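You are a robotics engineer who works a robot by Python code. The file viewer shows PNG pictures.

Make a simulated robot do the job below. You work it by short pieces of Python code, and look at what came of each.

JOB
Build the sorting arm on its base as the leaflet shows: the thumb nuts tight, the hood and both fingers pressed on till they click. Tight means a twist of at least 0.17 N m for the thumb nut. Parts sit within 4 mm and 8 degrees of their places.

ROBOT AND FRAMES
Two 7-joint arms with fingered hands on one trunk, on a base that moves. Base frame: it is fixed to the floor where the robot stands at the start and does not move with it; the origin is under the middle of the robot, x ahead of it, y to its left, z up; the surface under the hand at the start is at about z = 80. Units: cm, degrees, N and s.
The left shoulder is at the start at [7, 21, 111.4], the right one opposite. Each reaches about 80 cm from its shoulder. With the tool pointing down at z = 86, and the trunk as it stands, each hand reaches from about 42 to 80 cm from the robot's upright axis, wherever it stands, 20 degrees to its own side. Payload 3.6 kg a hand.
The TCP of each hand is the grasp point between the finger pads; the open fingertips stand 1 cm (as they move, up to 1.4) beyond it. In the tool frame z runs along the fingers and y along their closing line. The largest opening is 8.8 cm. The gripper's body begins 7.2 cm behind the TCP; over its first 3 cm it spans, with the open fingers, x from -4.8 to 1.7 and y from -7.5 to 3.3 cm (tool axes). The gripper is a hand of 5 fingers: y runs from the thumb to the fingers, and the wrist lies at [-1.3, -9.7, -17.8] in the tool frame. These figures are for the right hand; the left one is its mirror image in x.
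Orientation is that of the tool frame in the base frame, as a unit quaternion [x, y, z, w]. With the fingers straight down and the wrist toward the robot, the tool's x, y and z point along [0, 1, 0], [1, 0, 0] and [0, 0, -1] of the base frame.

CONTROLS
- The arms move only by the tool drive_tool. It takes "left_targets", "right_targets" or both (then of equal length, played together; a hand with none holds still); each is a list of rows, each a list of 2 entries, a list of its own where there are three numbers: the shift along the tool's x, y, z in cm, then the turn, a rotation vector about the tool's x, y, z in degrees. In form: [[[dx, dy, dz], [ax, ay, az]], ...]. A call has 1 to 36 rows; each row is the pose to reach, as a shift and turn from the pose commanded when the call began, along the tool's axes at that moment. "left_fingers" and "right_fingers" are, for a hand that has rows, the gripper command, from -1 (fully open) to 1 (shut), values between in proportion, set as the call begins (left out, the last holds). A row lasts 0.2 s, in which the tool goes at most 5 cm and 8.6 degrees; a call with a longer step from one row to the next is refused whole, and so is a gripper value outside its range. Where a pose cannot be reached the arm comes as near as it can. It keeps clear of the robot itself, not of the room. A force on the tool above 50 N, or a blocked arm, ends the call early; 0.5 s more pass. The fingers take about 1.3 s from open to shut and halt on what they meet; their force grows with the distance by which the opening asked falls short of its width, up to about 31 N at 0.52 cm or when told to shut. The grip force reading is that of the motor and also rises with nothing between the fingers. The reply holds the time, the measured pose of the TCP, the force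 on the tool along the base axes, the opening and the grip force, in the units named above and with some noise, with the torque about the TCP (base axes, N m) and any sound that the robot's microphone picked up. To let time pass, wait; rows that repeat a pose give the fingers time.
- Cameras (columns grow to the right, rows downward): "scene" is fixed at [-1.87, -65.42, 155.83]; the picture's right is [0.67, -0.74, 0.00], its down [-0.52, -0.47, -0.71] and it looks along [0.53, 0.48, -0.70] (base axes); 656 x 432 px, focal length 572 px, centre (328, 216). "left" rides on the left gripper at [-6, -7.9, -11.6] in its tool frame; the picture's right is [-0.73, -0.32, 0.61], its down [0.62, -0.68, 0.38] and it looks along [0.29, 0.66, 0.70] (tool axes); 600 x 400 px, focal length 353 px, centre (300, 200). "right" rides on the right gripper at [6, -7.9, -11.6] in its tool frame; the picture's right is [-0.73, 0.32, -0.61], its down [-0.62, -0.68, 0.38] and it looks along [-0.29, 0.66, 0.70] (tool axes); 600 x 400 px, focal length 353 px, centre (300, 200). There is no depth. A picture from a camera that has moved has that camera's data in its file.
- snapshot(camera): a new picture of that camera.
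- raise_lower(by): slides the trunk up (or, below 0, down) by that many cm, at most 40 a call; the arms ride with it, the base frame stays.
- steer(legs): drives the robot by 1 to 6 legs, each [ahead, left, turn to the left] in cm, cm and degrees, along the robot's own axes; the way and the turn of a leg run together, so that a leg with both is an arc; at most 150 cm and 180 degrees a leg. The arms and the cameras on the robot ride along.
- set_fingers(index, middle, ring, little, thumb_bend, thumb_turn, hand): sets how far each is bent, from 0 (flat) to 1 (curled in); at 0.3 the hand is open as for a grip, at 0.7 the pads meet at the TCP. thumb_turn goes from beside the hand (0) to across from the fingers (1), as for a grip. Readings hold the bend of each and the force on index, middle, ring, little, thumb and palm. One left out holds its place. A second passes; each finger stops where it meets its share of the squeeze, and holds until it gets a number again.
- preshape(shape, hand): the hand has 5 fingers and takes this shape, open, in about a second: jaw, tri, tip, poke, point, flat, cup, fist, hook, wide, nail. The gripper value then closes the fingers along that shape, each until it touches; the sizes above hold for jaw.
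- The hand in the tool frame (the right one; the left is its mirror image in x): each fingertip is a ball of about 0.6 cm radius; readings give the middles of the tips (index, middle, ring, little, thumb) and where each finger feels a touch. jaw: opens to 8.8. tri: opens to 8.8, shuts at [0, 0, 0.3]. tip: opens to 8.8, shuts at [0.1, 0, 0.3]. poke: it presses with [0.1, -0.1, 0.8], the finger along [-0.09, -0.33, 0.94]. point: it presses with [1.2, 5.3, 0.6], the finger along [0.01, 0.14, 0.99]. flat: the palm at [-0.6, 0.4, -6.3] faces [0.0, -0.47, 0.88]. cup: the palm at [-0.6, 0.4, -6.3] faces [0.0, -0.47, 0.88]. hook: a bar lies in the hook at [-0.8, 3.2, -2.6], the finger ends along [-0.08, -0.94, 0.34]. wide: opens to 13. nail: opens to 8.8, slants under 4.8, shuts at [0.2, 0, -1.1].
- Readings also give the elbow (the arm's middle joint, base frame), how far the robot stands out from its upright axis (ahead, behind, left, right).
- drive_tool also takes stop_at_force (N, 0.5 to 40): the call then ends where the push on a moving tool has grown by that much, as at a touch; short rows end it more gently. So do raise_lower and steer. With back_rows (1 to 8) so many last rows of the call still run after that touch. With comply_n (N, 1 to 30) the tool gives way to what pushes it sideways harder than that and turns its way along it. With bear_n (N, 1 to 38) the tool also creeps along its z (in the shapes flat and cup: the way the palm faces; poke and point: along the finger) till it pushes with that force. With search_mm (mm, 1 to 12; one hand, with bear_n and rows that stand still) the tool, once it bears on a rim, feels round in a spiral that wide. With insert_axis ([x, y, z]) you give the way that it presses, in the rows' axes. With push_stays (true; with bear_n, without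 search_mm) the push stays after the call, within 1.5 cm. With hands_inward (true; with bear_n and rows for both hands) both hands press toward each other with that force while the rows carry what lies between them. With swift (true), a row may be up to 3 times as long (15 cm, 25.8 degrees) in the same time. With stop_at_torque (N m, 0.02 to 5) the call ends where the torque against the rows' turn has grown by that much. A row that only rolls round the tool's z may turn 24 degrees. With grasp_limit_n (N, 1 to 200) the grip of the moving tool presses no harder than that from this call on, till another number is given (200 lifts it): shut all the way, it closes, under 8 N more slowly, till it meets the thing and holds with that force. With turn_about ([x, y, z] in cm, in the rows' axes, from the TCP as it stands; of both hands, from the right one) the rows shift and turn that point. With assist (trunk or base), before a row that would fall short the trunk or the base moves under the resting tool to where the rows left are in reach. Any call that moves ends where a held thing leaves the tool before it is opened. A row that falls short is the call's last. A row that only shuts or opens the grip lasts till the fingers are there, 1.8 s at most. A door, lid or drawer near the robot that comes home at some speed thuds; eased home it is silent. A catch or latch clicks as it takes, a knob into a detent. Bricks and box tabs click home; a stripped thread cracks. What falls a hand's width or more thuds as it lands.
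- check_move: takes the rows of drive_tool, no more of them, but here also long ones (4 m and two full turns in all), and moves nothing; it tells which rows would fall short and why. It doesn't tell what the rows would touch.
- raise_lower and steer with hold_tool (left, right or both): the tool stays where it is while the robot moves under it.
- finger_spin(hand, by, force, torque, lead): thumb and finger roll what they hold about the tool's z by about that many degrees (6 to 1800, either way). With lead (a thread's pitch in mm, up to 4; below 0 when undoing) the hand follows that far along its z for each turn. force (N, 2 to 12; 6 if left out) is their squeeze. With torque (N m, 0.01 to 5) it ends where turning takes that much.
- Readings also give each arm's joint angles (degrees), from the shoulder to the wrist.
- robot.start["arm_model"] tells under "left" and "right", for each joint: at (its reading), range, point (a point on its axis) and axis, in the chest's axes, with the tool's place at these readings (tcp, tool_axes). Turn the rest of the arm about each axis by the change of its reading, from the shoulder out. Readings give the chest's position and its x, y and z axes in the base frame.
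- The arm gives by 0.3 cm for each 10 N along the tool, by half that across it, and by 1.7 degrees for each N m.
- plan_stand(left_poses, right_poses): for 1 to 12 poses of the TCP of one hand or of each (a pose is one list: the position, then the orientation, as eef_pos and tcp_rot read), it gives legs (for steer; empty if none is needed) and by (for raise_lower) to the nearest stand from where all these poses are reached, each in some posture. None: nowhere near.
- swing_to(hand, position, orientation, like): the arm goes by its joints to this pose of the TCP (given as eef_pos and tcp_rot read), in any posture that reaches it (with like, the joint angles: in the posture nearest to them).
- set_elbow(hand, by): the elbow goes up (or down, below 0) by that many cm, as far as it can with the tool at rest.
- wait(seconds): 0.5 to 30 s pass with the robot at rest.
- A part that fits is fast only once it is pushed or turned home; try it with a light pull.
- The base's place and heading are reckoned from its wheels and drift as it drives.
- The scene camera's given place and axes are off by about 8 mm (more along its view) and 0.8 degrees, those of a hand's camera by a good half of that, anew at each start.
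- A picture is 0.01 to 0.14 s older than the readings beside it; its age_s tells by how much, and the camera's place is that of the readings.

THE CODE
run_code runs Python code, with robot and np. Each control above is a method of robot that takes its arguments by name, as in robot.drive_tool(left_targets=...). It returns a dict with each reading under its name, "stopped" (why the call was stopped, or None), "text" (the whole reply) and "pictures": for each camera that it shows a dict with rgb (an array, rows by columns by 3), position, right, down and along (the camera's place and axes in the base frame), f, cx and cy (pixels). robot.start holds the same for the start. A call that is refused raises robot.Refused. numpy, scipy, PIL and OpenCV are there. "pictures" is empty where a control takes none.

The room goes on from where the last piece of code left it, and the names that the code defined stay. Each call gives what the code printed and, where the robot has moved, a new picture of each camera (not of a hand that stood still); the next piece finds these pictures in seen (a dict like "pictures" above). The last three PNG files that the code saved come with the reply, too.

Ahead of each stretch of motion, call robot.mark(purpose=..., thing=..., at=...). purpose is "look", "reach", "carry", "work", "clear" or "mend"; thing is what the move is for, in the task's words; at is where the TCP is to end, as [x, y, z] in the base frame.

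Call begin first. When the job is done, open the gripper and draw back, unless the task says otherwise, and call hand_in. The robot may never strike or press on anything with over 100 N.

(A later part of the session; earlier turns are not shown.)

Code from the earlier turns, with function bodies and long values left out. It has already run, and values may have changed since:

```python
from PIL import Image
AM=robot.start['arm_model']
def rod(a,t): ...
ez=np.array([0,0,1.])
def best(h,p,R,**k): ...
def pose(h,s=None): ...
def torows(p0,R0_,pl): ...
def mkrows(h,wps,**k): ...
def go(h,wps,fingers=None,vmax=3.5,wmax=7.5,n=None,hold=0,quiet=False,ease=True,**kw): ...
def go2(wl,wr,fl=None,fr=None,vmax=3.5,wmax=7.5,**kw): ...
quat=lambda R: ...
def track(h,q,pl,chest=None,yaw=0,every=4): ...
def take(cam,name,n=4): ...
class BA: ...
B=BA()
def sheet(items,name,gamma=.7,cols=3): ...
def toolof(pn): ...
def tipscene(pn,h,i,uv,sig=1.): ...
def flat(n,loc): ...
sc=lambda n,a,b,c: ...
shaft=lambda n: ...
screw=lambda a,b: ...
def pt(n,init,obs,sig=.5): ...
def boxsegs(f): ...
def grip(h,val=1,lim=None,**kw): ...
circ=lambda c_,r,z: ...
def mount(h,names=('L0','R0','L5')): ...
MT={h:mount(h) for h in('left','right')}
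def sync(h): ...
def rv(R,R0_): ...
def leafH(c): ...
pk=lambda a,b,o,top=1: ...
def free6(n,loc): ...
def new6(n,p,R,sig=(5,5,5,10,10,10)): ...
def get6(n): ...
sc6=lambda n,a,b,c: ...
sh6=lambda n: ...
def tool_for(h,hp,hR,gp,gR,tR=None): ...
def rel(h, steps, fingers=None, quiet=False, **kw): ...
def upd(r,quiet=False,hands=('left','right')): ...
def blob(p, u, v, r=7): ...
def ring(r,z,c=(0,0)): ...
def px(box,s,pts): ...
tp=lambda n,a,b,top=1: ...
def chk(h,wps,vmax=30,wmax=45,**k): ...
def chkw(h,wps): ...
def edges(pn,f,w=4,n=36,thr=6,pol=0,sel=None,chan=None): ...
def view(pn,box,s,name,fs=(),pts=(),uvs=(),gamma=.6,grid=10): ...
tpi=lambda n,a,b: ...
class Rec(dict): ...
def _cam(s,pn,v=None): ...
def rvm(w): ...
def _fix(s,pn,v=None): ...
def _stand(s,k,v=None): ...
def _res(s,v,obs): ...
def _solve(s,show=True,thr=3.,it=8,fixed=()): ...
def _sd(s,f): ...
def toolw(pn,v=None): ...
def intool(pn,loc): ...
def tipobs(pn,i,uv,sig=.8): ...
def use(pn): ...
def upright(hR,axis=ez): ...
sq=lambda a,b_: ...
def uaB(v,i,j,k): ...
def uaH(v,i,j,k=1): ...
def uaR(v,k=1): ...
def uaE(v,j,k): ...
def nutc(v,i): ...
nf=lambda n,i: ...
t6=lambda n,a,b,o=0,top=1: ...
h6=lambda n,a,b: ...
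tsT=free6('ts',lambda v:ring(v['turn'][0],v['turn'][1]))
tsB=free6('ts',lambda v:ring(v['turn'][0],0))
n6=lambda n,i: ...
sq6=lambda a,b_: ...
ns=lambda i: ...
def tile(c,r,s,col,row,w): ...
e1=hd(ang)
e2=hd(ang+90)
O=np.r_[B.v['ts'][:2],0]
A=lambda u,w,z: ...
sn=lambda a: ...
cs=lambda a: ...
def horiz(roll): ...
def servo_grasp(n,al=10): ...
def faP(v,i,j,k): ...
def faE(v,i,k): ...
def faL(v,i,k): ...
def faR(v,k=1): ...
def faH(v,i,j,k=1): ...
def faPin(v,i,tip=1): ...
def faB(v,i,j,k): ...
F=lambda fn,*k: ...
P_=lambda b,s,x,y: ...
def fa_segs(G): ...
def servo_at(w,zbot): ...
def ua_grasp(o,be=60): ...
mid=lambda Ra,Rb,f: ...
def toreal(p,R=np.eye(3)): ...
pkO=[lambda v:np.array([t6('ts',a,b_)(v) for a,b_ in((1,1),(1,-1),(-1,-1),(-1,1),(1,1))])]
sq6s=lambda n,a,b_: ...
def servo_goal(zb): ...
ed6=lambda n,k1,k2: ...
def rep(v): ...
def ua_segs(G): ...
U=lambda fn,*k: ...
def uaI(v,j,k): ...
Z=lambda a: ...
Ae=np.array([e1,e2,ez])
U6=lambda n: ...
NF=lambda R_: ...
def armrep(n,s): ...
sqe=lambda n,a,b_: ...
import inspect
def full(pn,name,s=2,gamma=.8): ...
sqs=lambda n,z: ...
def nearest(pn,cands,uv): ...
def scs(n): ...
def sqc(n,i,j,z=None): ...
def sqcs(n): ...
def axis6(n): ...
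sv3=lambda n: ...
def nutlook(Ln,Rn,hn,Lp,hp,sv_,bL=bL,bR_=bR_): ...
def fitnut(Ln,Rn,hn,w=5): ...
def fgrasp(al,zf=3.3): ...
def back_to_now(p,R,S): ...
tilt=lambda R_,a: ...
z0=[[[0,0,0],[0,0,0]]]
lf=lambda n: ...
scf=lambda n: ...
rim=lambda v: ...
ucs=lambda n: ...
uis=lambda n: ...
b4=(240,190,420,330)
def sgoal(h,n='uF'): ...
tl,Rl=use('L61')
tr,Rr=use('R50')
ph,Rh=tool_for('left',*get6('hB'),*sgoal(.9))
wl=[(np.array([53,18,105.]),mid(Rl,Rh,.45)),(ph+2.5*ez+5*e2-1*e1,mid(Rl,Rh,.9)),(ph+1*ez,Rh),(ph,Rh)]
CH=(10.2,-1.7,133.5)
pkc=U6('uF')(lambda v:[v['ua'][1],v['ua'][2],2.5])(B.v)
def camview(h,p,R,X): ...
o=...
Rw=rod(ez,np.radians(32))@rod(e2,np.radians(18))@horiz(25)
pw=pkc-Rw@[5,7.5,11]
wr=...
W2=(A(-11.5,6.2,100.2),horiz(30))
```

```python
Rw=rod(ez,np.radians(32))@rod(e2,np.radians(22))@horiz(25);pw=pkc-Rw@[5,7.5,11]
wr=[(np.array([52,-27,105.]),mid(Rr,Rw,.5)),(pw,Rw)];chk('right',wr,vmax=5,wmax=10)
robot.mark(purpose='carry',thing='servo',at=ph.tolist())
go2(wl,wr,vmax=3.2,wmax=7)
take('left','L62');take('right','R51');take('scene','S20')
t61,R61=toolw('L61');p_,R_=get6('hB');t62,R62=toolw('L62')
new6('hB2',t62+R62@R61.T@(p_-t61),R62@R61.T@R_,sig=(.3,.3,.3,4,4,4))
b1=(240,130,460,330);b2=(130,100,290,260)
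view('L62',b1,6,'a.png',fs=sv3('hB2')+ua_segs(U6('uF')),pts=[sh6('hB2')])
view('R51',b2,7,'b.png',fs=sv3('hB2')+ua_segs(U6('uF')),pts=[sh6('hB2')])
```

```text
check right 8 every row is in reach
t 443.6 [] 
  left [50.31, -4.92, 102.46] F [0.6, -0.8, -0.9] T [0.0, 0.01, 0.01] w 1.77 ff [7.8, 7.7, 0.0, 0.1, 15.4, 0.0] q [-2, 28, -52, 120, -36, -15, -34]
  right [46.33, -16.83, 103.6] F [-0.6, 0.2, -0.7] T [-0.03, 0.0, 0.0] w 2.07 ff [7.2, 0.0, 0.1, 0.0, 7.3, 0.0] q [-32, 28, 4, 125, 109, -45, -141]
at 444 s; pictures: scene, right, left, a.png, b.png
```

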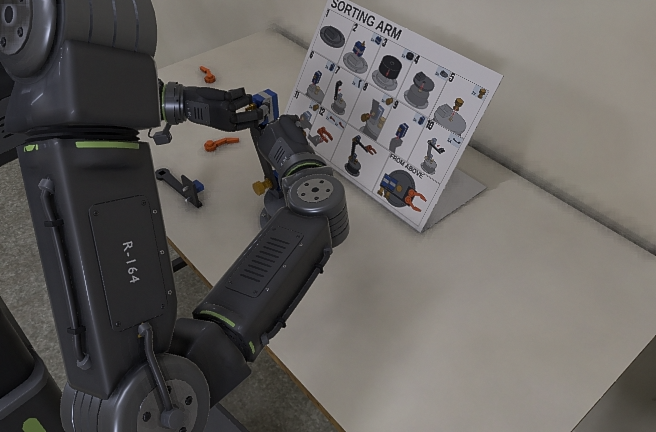

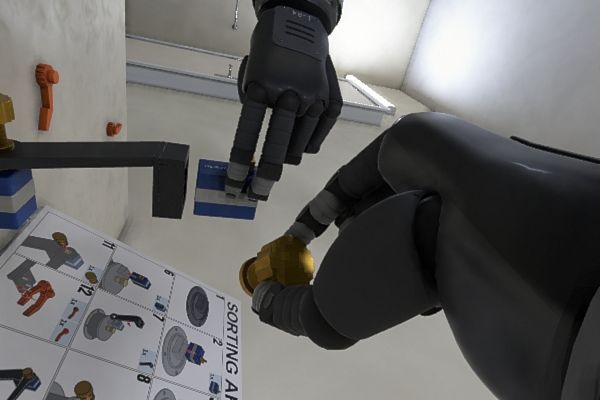

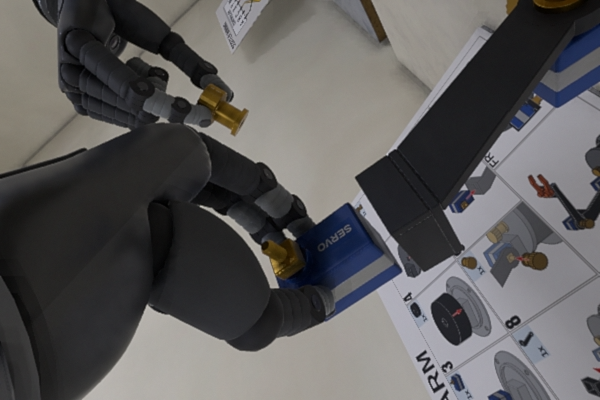

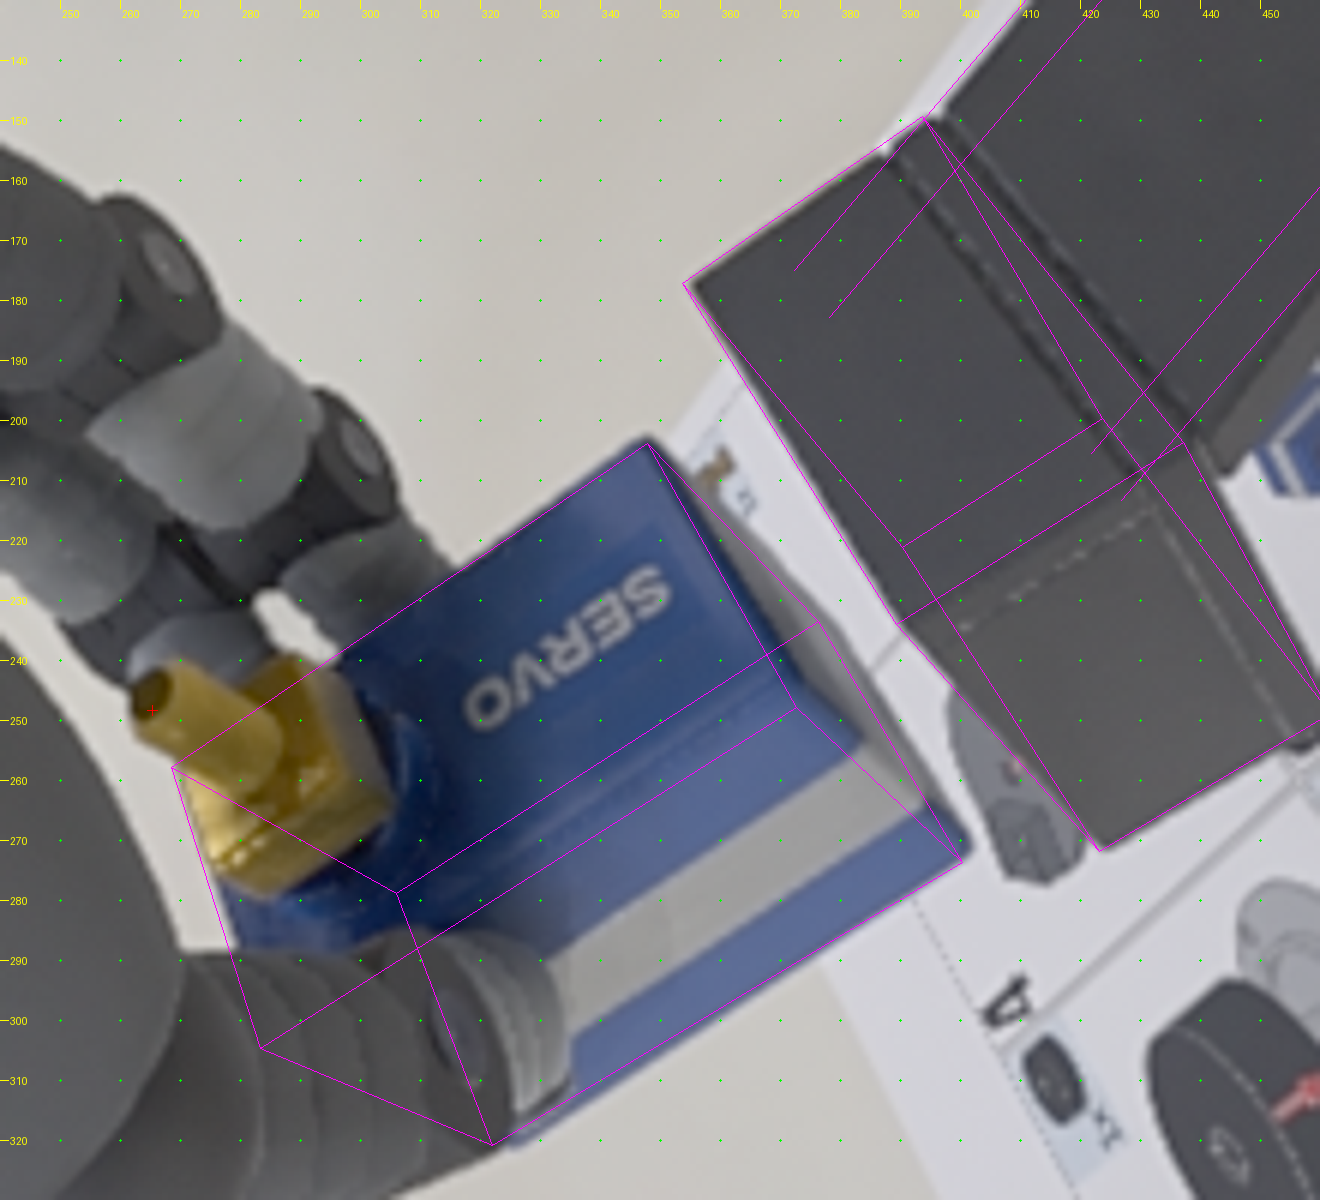

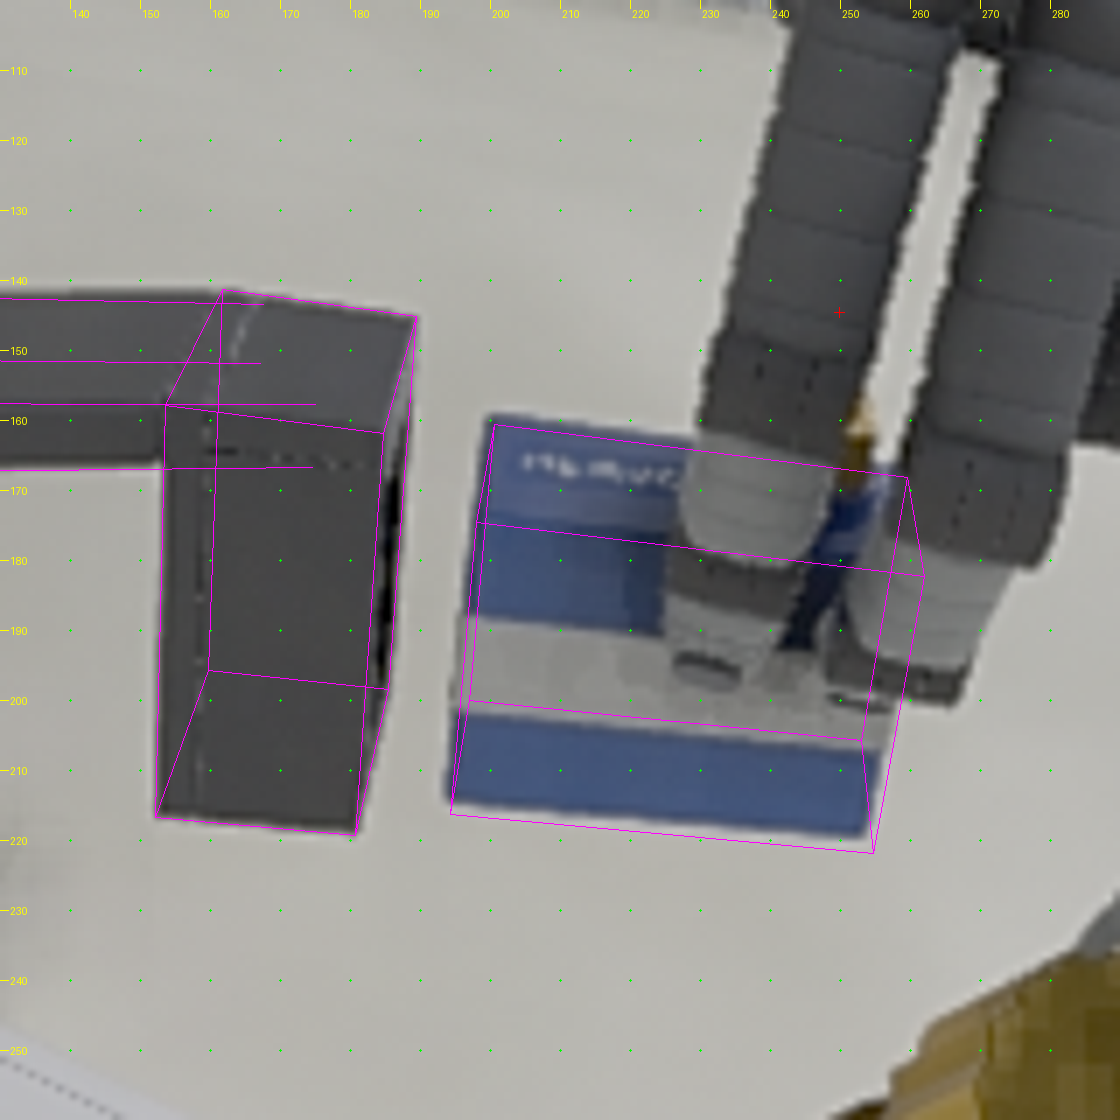

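```python
print(AM['right']['range'])
for q in [(689,286),(897,622),(1100,853),(926,114),(1190,438)]:
    uv=P_(b1,6,*q);B.add('L62',nearest('L62',ucs('uF'),uv),uv,.5,'uF')
for q in [(417,316),(223,290),(155,818),(357,836),(165,404)]:
    uv=P_(b2,7,*q);B.add('R51',nearest('R51',ucs('uF'),uv),uv,.5,'uF')
for q in [(648,431),(975,850),(803,692)]:
    uv=P_(b1,6,*q);B.add('L62',nearest('L62',scs('hB2'),uv),uv,.6,'hB2')
B.add('L62',sh6('hB2'),P_(b1,6,150,692),.6,'hB2')
for q in [(487,413),(443,803),(867,840)]:
    uv=P_(b2,7,*q);B.add('R51',nearest('R51',scs('hB2'),uv),uv,.5,'hB2')
def addedge(pn,f,tag,sel=None,w=3,n=10,sig=.6,**k):
    e=edges(pn,f,w=w,n=n,sel=sel,**k)
    if len(e): B.add(pn,f,e,sig,tag)
    return e
B.solve(show=[])
addedge('L62',ed6('hB2',(-1,1,0),(1,1,0)),'hB2',sel=lambda a:340<a[0]<385)
addedge('L62',ed6('hB2',(-1,-1,1),(1,-1,1)),'hB2',sel=lambda a:320<a[0]<345,n=20)
addedge('R51',ed6('hB2',(-1,-1,0),(1,-1,0)),'hB2')
B.solve(show=['uF','hB2','stand4'])
def srep(n):
    gp,gR=sgoal(0);print('offset',B.est(lambda v:Ae@(free6(n,[-v['servo'][0]/2,0,v['servo'][2]/2])(v)-U6('uF')(lambda v:[v['ua'][1],v['ua'][2],(v['upk'][0]+v['upk'][1])/2])(v))),'rot',Ae@rv(get6(n)[1],gR))
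srep('hB2')
view('L62',b1,6,'a.png',fs=sv3('hB2')+ua_segs(U6('uF')),pts=[sh6('hB2')])
view('R51',b2,7,'b.png',fs=sv3('hB2')+ua_segs(U6('uF')),pts=[sh6('hB2')])
```

```text
[[-66.0, 170.0], [-23.0, 147.0], [-147.0, 147.0], [2.0, 144.0], [-164.0, 164.0], [-81.0, 81.0], [-172.0, 172.0]]
  nearest 4 1.1
  nearest 6 0.5
  nearest 7 0.3
  nearest 0 0.8
  nearest 2 1.4
  nearest 6 0.1
  nearest 2 0.2
  nearest 1 0.0
  nearest 5 0.3
  nearest 0 0.2
  nearest 7 2.2
  nearest 4 2.9
  nearest 5 2.8
  nearest 5 2.0
  nearest 6 2.0
  nearest 2 2.1
rms 0.71 [('S3', 'ua', [2.2, -1.5]), ('R0', 'ua', [3.4, -2.2]), ('S9', 'f', [-2.4, -1.3]), ('L36', 'ts', [2.4, 1.1]), ('R25', 'ua', [1.0, -2.3]), ('L40', 'hU', [3.5, 0.3]), ('L40', 'hU', [3.1, 0.9])]
uF [48.78 -7.33 88.32 -0.02 -0.31  0.03] +- [0.06 0.08 0.05 0.25 0.22 0.21]
hB2 [ 53.41  -4.79 101.35  -1.14   0.61   1.64] +- [0.06 0.06 0.04 0.34 0.3  0.41]
stand4 [0.24 0.17 0.24] +- [0.06 0.07 0.17]
rms 0.71 [('S3', 'ua', [2.2, -1.5]), ('R0', 'ua', [3.4, -2.2]), ('S9', 'f', [-2.4, -1.3]), ('L36', 'ts', [2.4, 1.1]), ('R25', 'ua', [1.0, -2.3]), ('L40', 'hU', [3.5, 0.3]), ('L40', 'hU', [3.1, 0.9])]
offset (array([ 0.03, -0.04,  0.81]), array([0.02, 0.02, 0.02])) rot [-1.25  0.61  1.76]
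at 444 s; pictures: a.png, b.png
```

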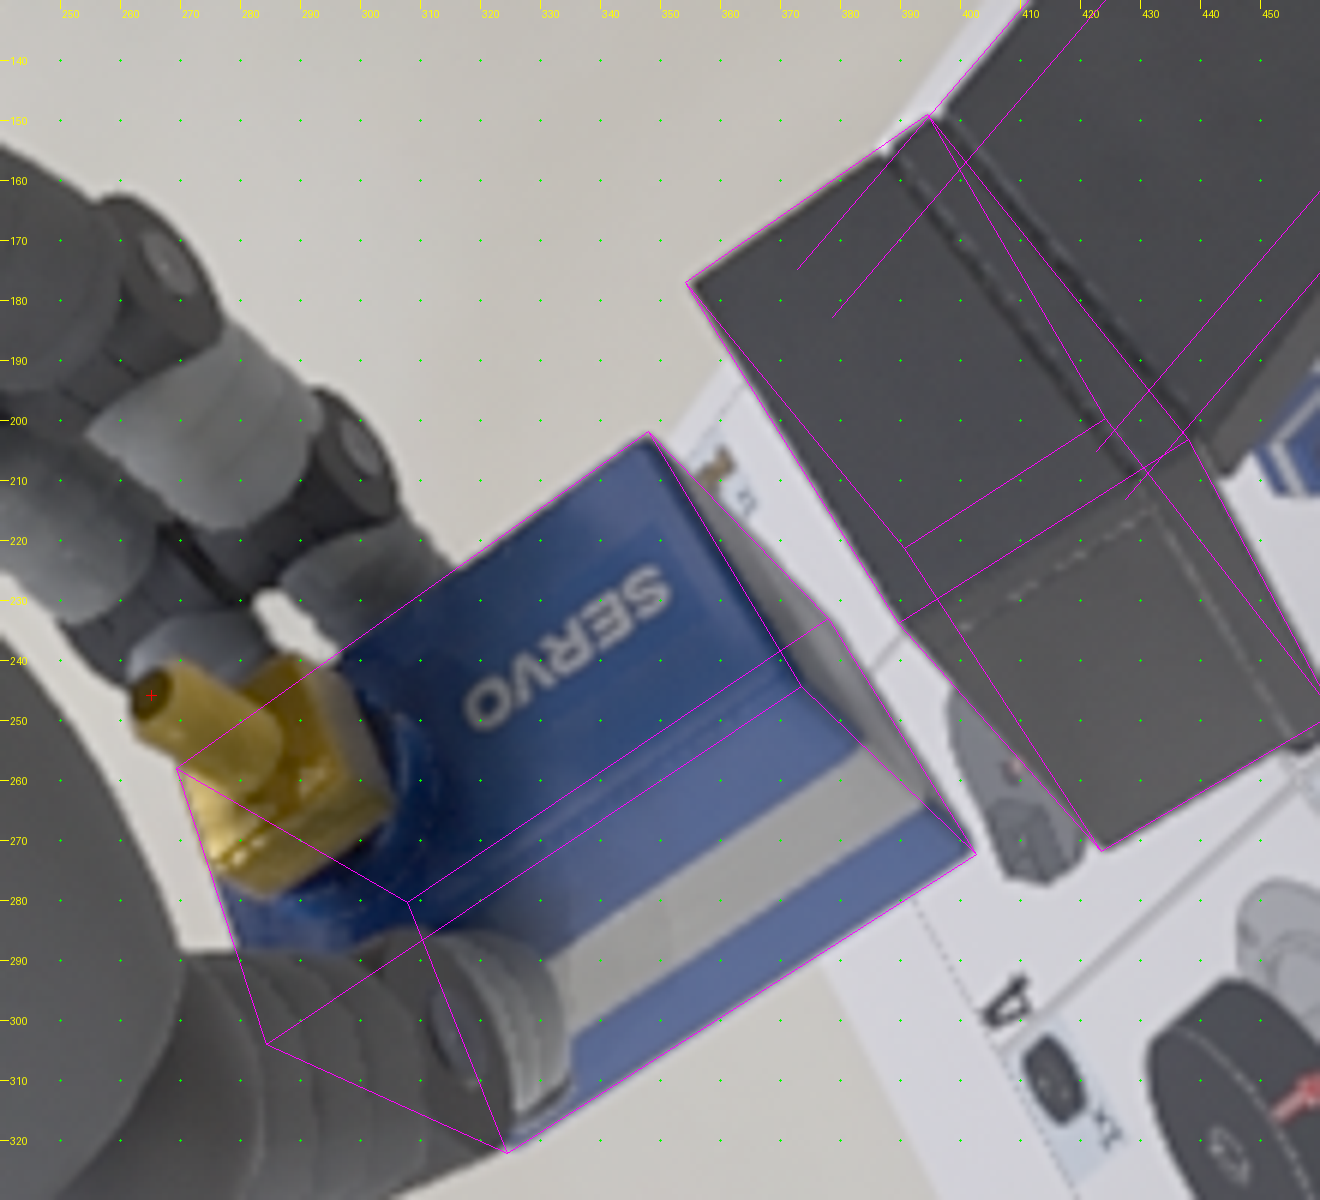

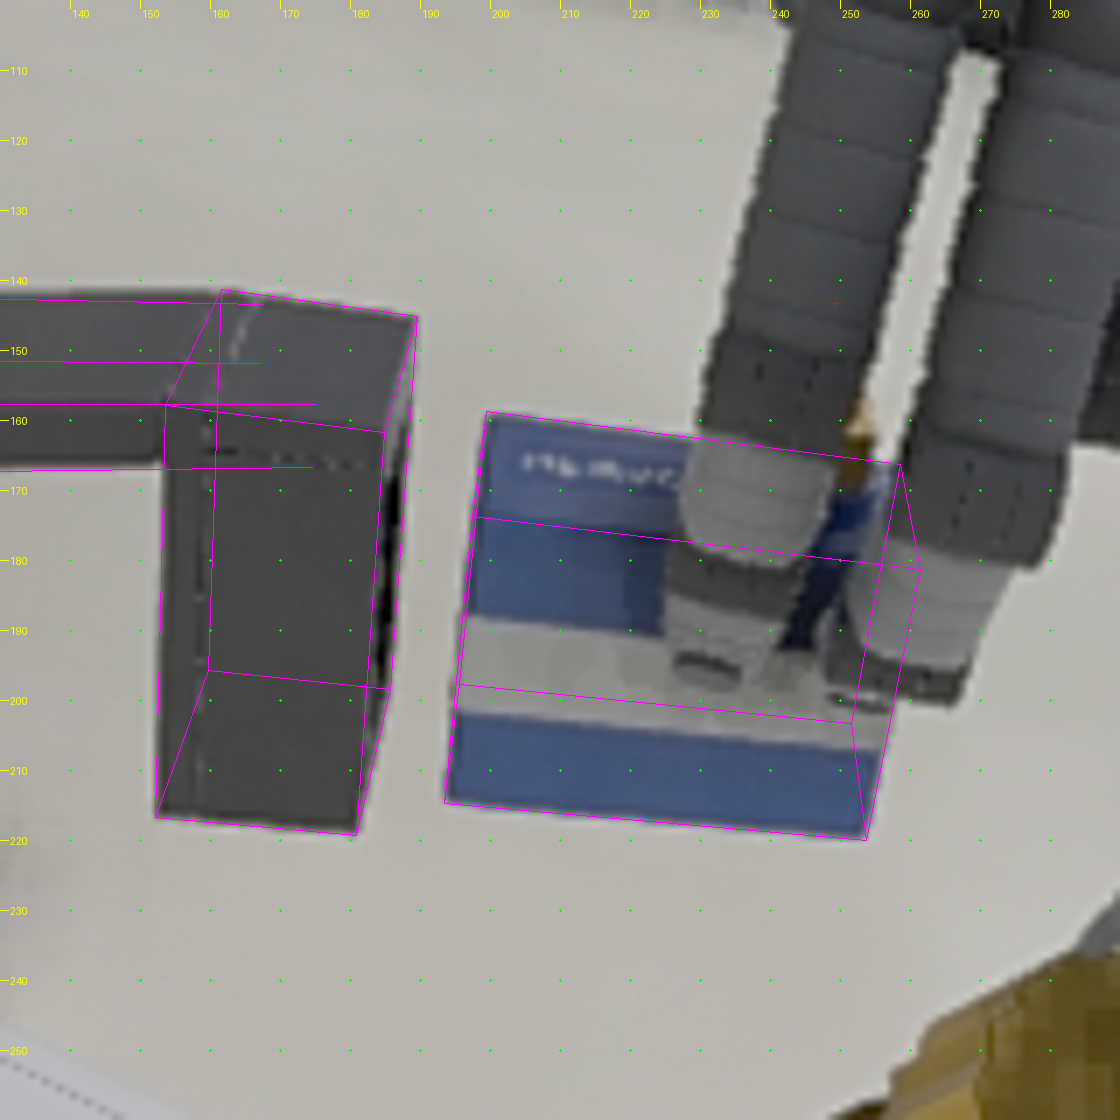

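```python
tl,Rl=use('L62')
def sg(h): return tool_for('left',*get6('hB2'),*sgoal(h))
wps=[sg(h) for h in [.55,.3]+list(np.arange(.12,-1.95,-.17))]
robot.mark(purpose='carry',thing='servo',at=sg(-1.55)[0].tolist())
r=upd(robot.drive_tool(left_targets=torows(tl,Rl,wps),stop_at_force=3),hands=('left',))
take('left','L63');take('right','R52')
t62,R62=toolw('L62');p_,R_=get6('hB2');t63,R63=toolw('L63')
new6('hB3',t63+R63@R62.T@(p_-t62),R63@R62.T@R_,sig=(.3,.3,.3,4,4,4));srep('hB3')
view('L63',b1,6,'a.png',fs=sv3('hB3')+ua_segs(U6('uF')),pts=[sh6('hB3')])
view('R52',b2,7,'b.png',fs=sv3('hB3')+ua_segs(U6('uF')),pts=[sh6('hB3')])
```

```text
t 447.4 ["stopped in row 15 (left hand): the force on the tool changed by as much as was asked; the commanded pose now lies on the row's line, as far along as the tool got"] 
  left [50.26, -4.7, 100.06] F [0.5, 0.4, -0.3] T [0.01, 0.01, -0.02] w 1.77 ff [7.7, 7.5, 0.1, 0.0, 15.3, 0.0] q [-4, 27, -49, 115, -38, -8, -34]
offset (array([ 0.12,  0.15, -1.53]), array([0.05, 0.06, 0.04])) rot [-0.08 -0.41  0.03]
at 447 s; pictures: scene, left, a.png, b.png
```

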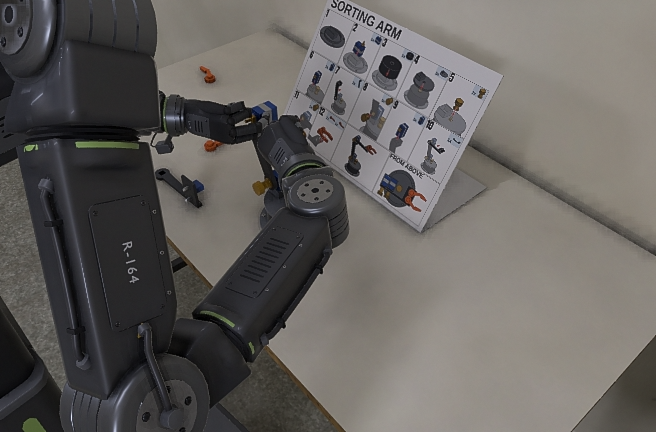

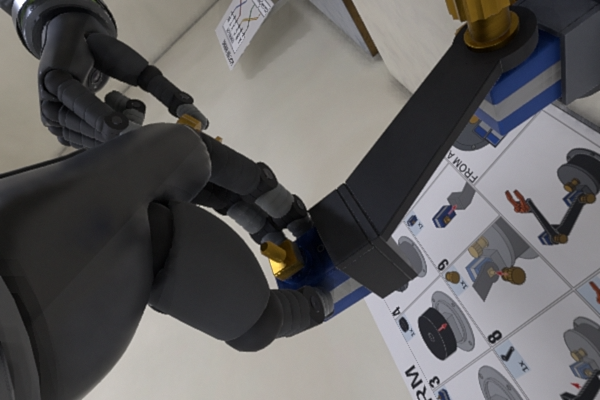

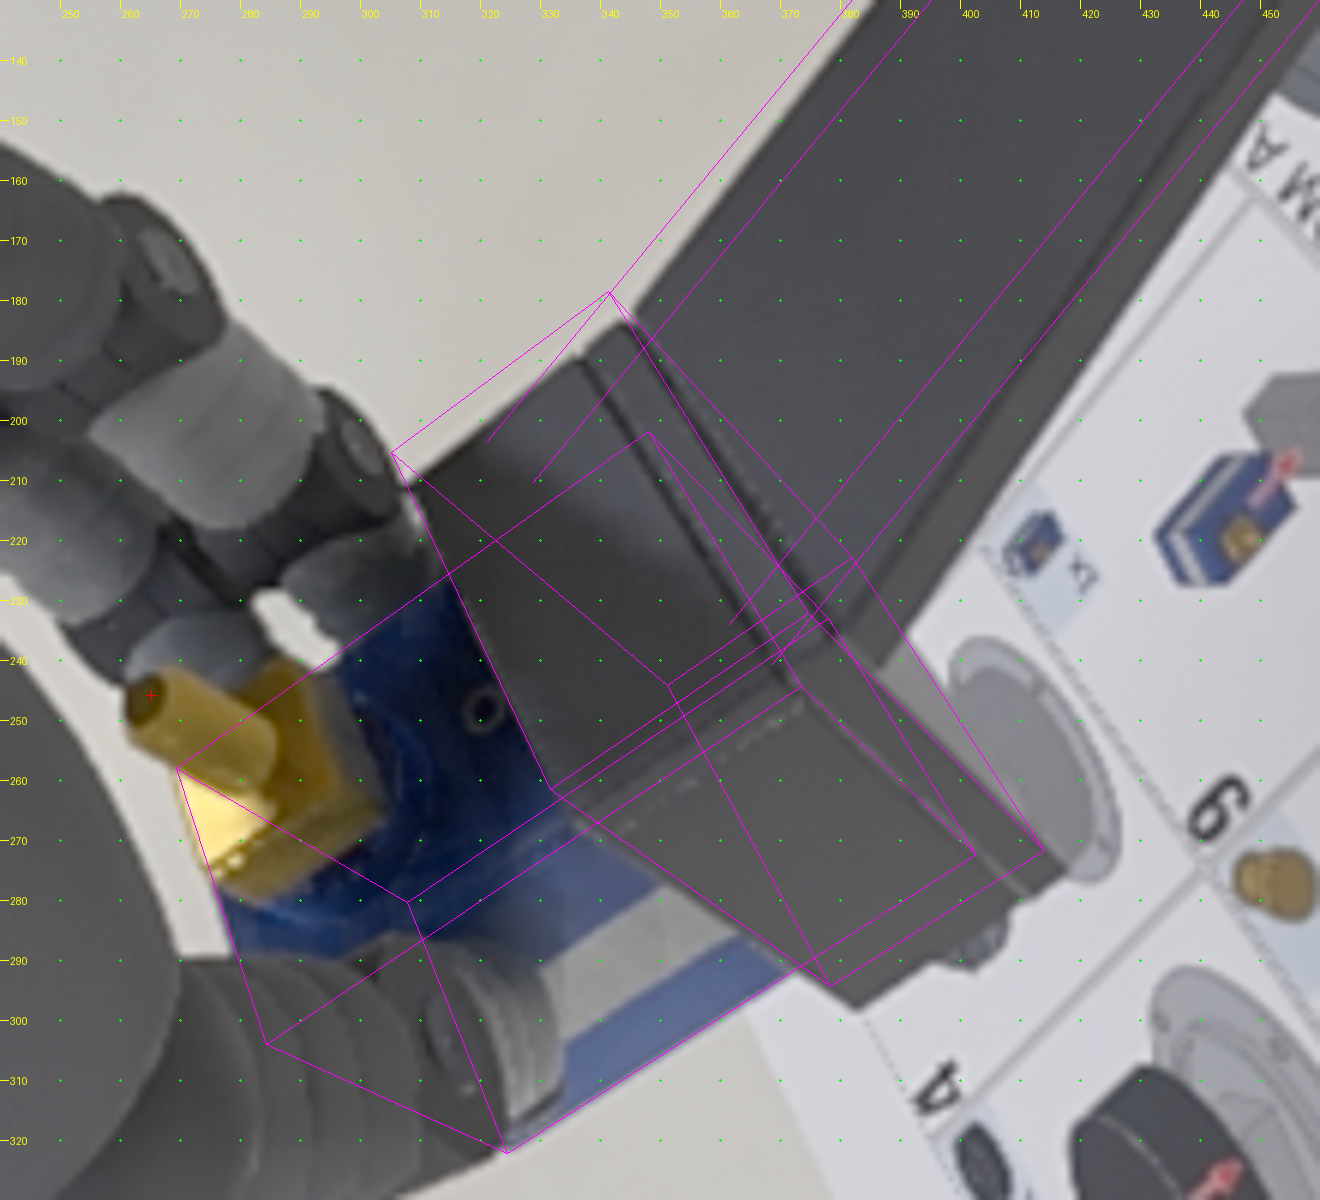

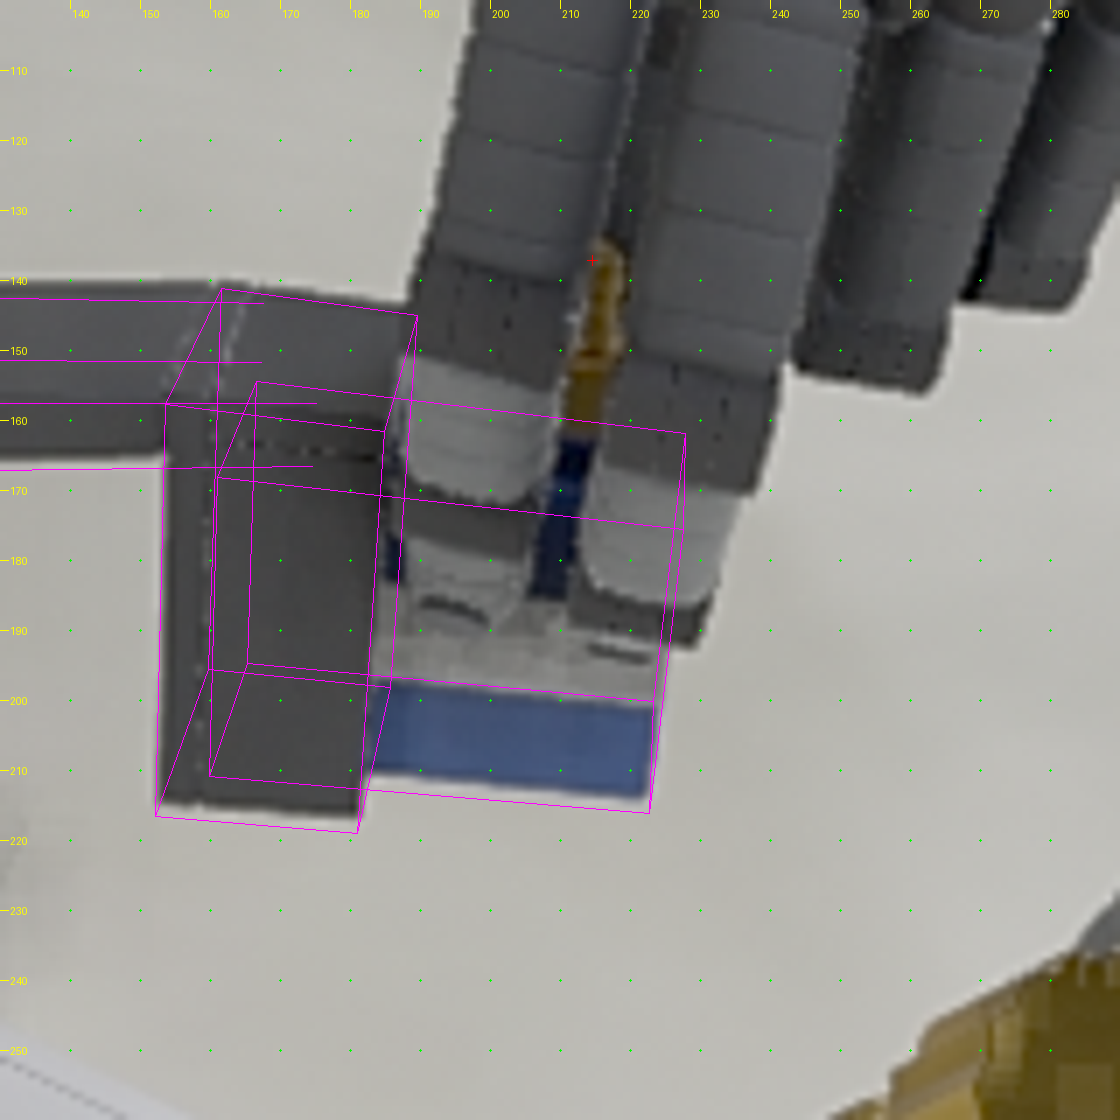

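```python
tl,Rl=use('L63')
gp,gR=fgrasp(15);fR=rod([0,0,1],np.radians(B.v['f'][2]));fP=np.array([B.v['f'][0],B.v['f'][1],80.08])
pF,RF=fP+fR@gp,fR@gR;print(pF,RF)
w1=(tl-5.5*e1+.8*ez+.3*e2,Rl)
pre=(pF-4.5*RF[:,2]+.5*ez,RF)
wl=[w1,(np.array([38.5,3,94.]),mid(Rl,RF,.6)),pre]
chk('left',wl+[(pF,RF)],vmax=4,wmax=10)
robot.mark(purpose='clear',thing='servo',at=w1[0].tolist())
upd(robot.drive_tool(left_targets=z0,left_fingers=-.2),quiet=True)
go('left',[w1],vmax=2)
take('left','L64');take('right','R53')
new6('sB2',*sgoal(-1.58),sig=(.3,.3,.3,3,3,3));new6('uF2',*get6('uF'),sig=(.1,.1,.1,1.5,1.5,1.5))
b1=(280,170,460,330);b2=(130,110,260,240)
view('L64',b1,7,'a.png',fs=sv3('sB2')+ua_segs(U6('uF'))+[sqs('sB2',1.14)],pts=[sh6('sB2')])
view('R53',b2,8,'b.png',fs=sv3('sB2')+ua_segs(U6('uF'))+[sqs('sB2',1.14)],pts=[sh6('sB2')])
```

```text
[40.97  6.56 83.46] [[ 0.26 -0.07  0.96]
 [-0.02 -1.   -0.07]
 [ 0.97  0.   -0.26]]
check left 8 every row is in reach
t 450.5 [] 
  left [44.94, -3.37, 100.84] F [-0.6, 0.0, 0.1] T [0.0, 0.0, 0.0] w 5.28 ff [0.1, 0.0, 0.0, 0.0, 0.0, 0.1] q [-16, 29, -46, 122, -43, -7, -37]
at 450 s; pictures: scene, left, a.png, b.png
```

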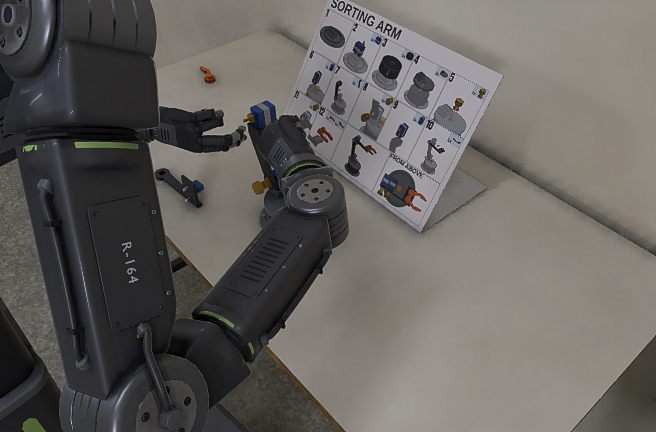

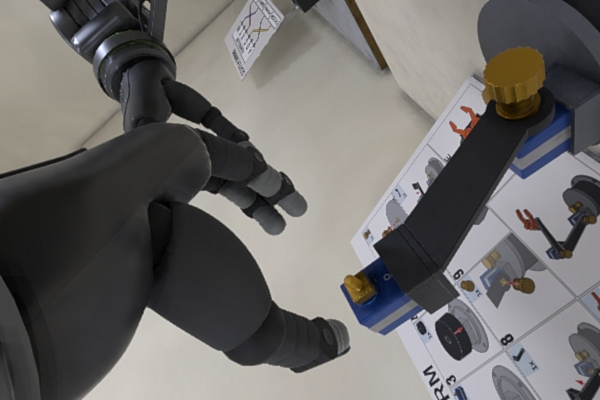

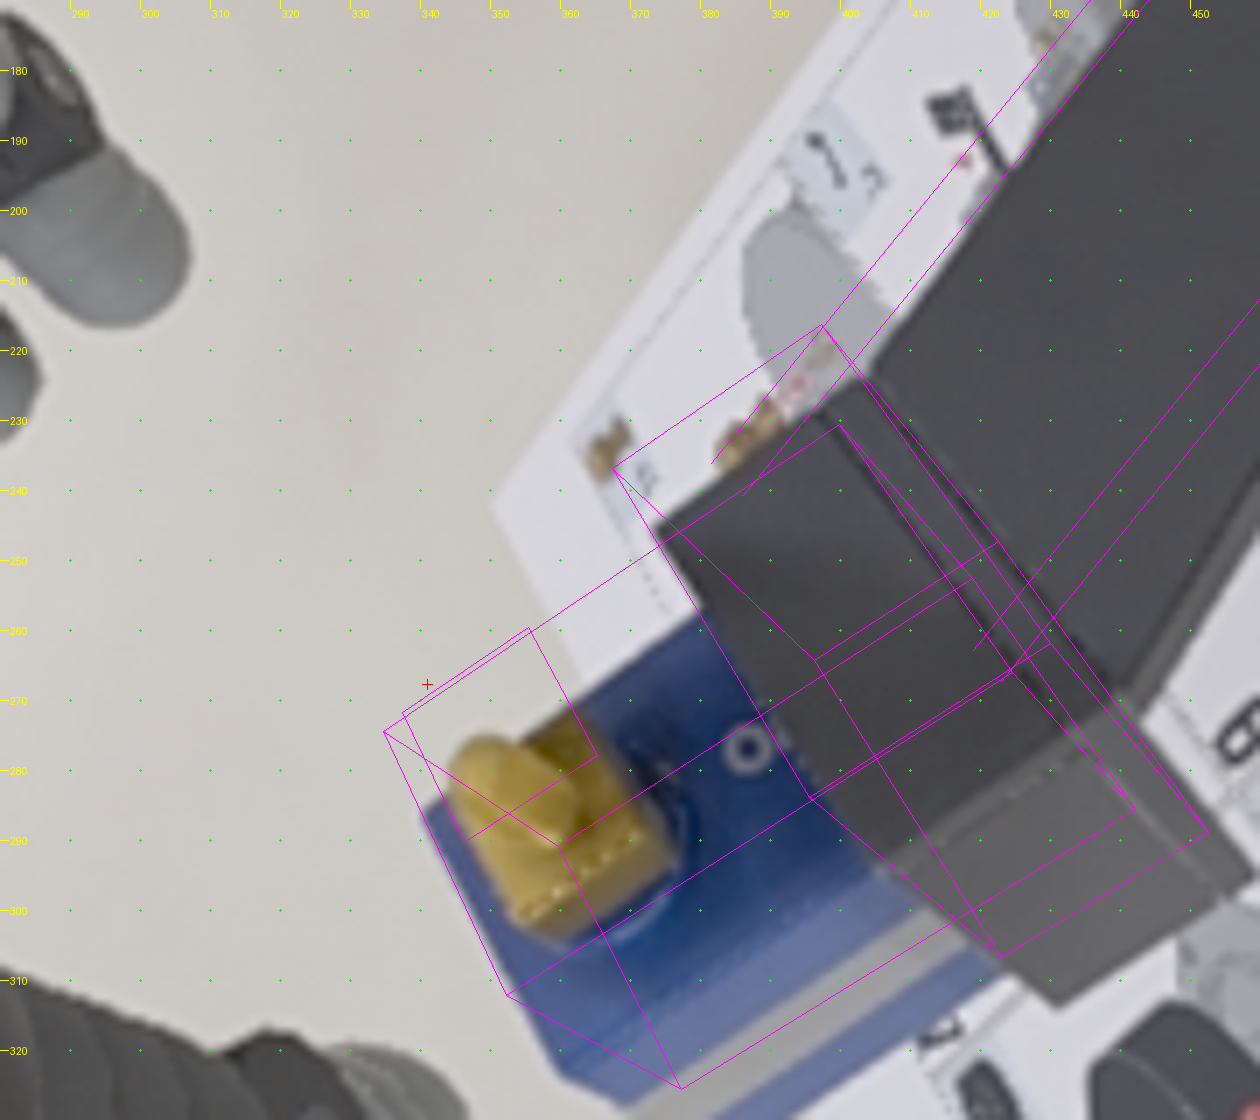

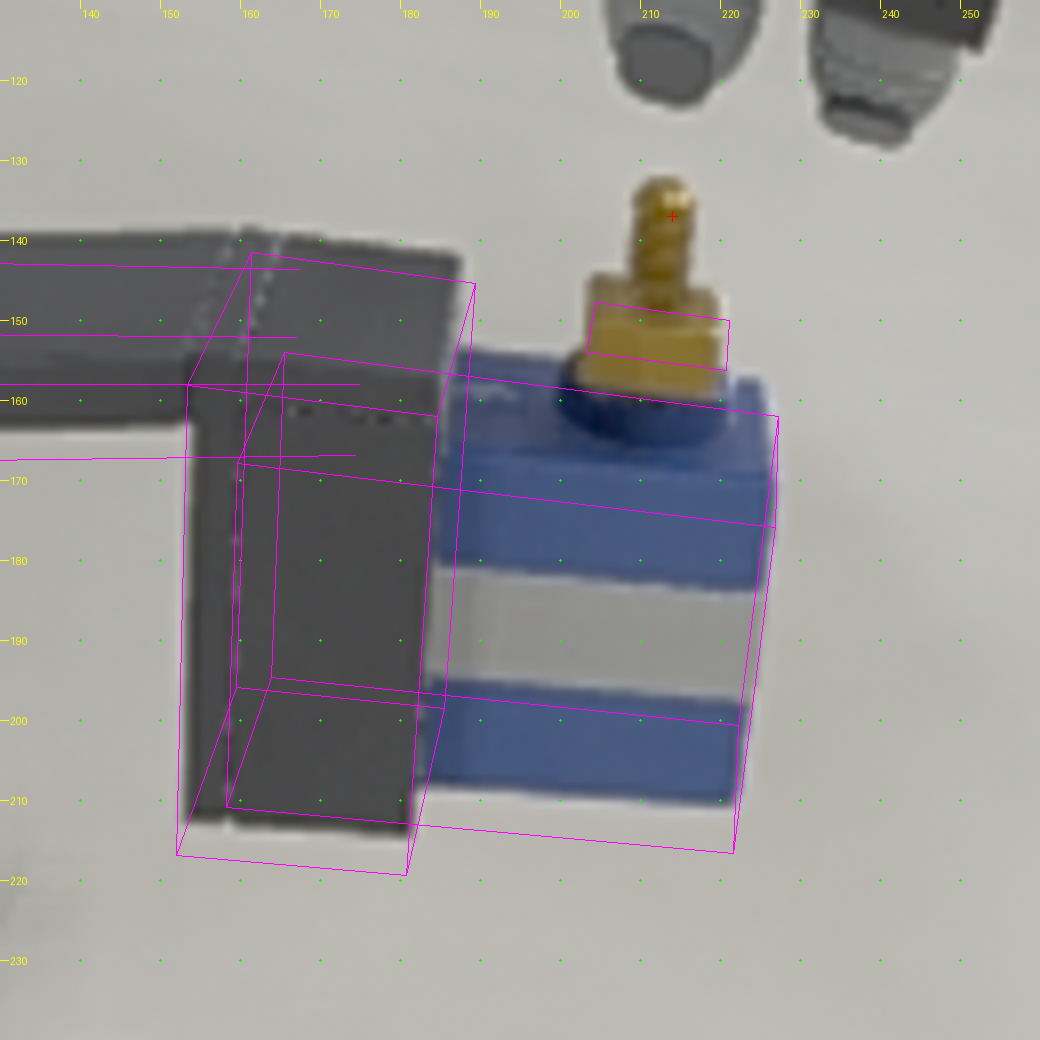

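```python
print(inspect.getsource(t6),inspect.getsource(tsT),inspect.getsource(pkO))
b5=(440,0,600,200)
pko=[free6('ts',lambda v,k=k:np.array([pkO(v,i,j,k) for i,j in((1,1),(1,-1),(-1,-1),(-1,1),(1,1))])) for k in(0,1)] if False else []
view('L64',b5,6,'a.png',fs=sv3('sA5')+ua_segs(U6('uF')))
view('L62',(440,0,600,140),6,'b.png',fs=sv3('sA5')+ua_segs(U6('uF')))
ims=[view(n,(0,80,200,240),4,None,fs=sv3('sA5')+ua_segs(U6('uF'))) for n in('R51','R53')]
o=Image.new('RGB',(800,1280));o.paste(ims[0],(0,0));o.paste(ims[1],(0,640));o.save('c.png')
```

```text
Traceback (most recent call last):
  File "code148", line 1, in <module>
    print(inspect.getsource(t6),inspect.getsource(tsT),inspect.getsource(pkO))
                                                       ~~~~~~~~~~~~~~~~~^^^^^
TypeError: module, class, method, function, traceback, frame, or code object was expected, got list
at 450 s; pictures: none, as the robot has not moved
```

```python
b5=(440,0,600,200)
view('L64',b5,6,'a.png',fs=sv3('sA5')+ua_segs(U6('uF'))+list(pkO)+[tsT,tsB])
view('L62',(440,0,600,140),6,'b.png',fs=sv3('sA5')+ua_segs(U6('uF'))+list(pkO))
ims=[view(n,(0,80,200,240),4,None,fs=sv3('sA5')+ua_segs(U6('uF'))) for n in('R51','R53')]
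o=Image.new('RGB',(800,1280));o.paste(ims[0],(0,0));o.paste(ims[1],(0,640));o.save('c.png')
```

```text
at 450 s; pictures: a.png, b.png, c.png
```

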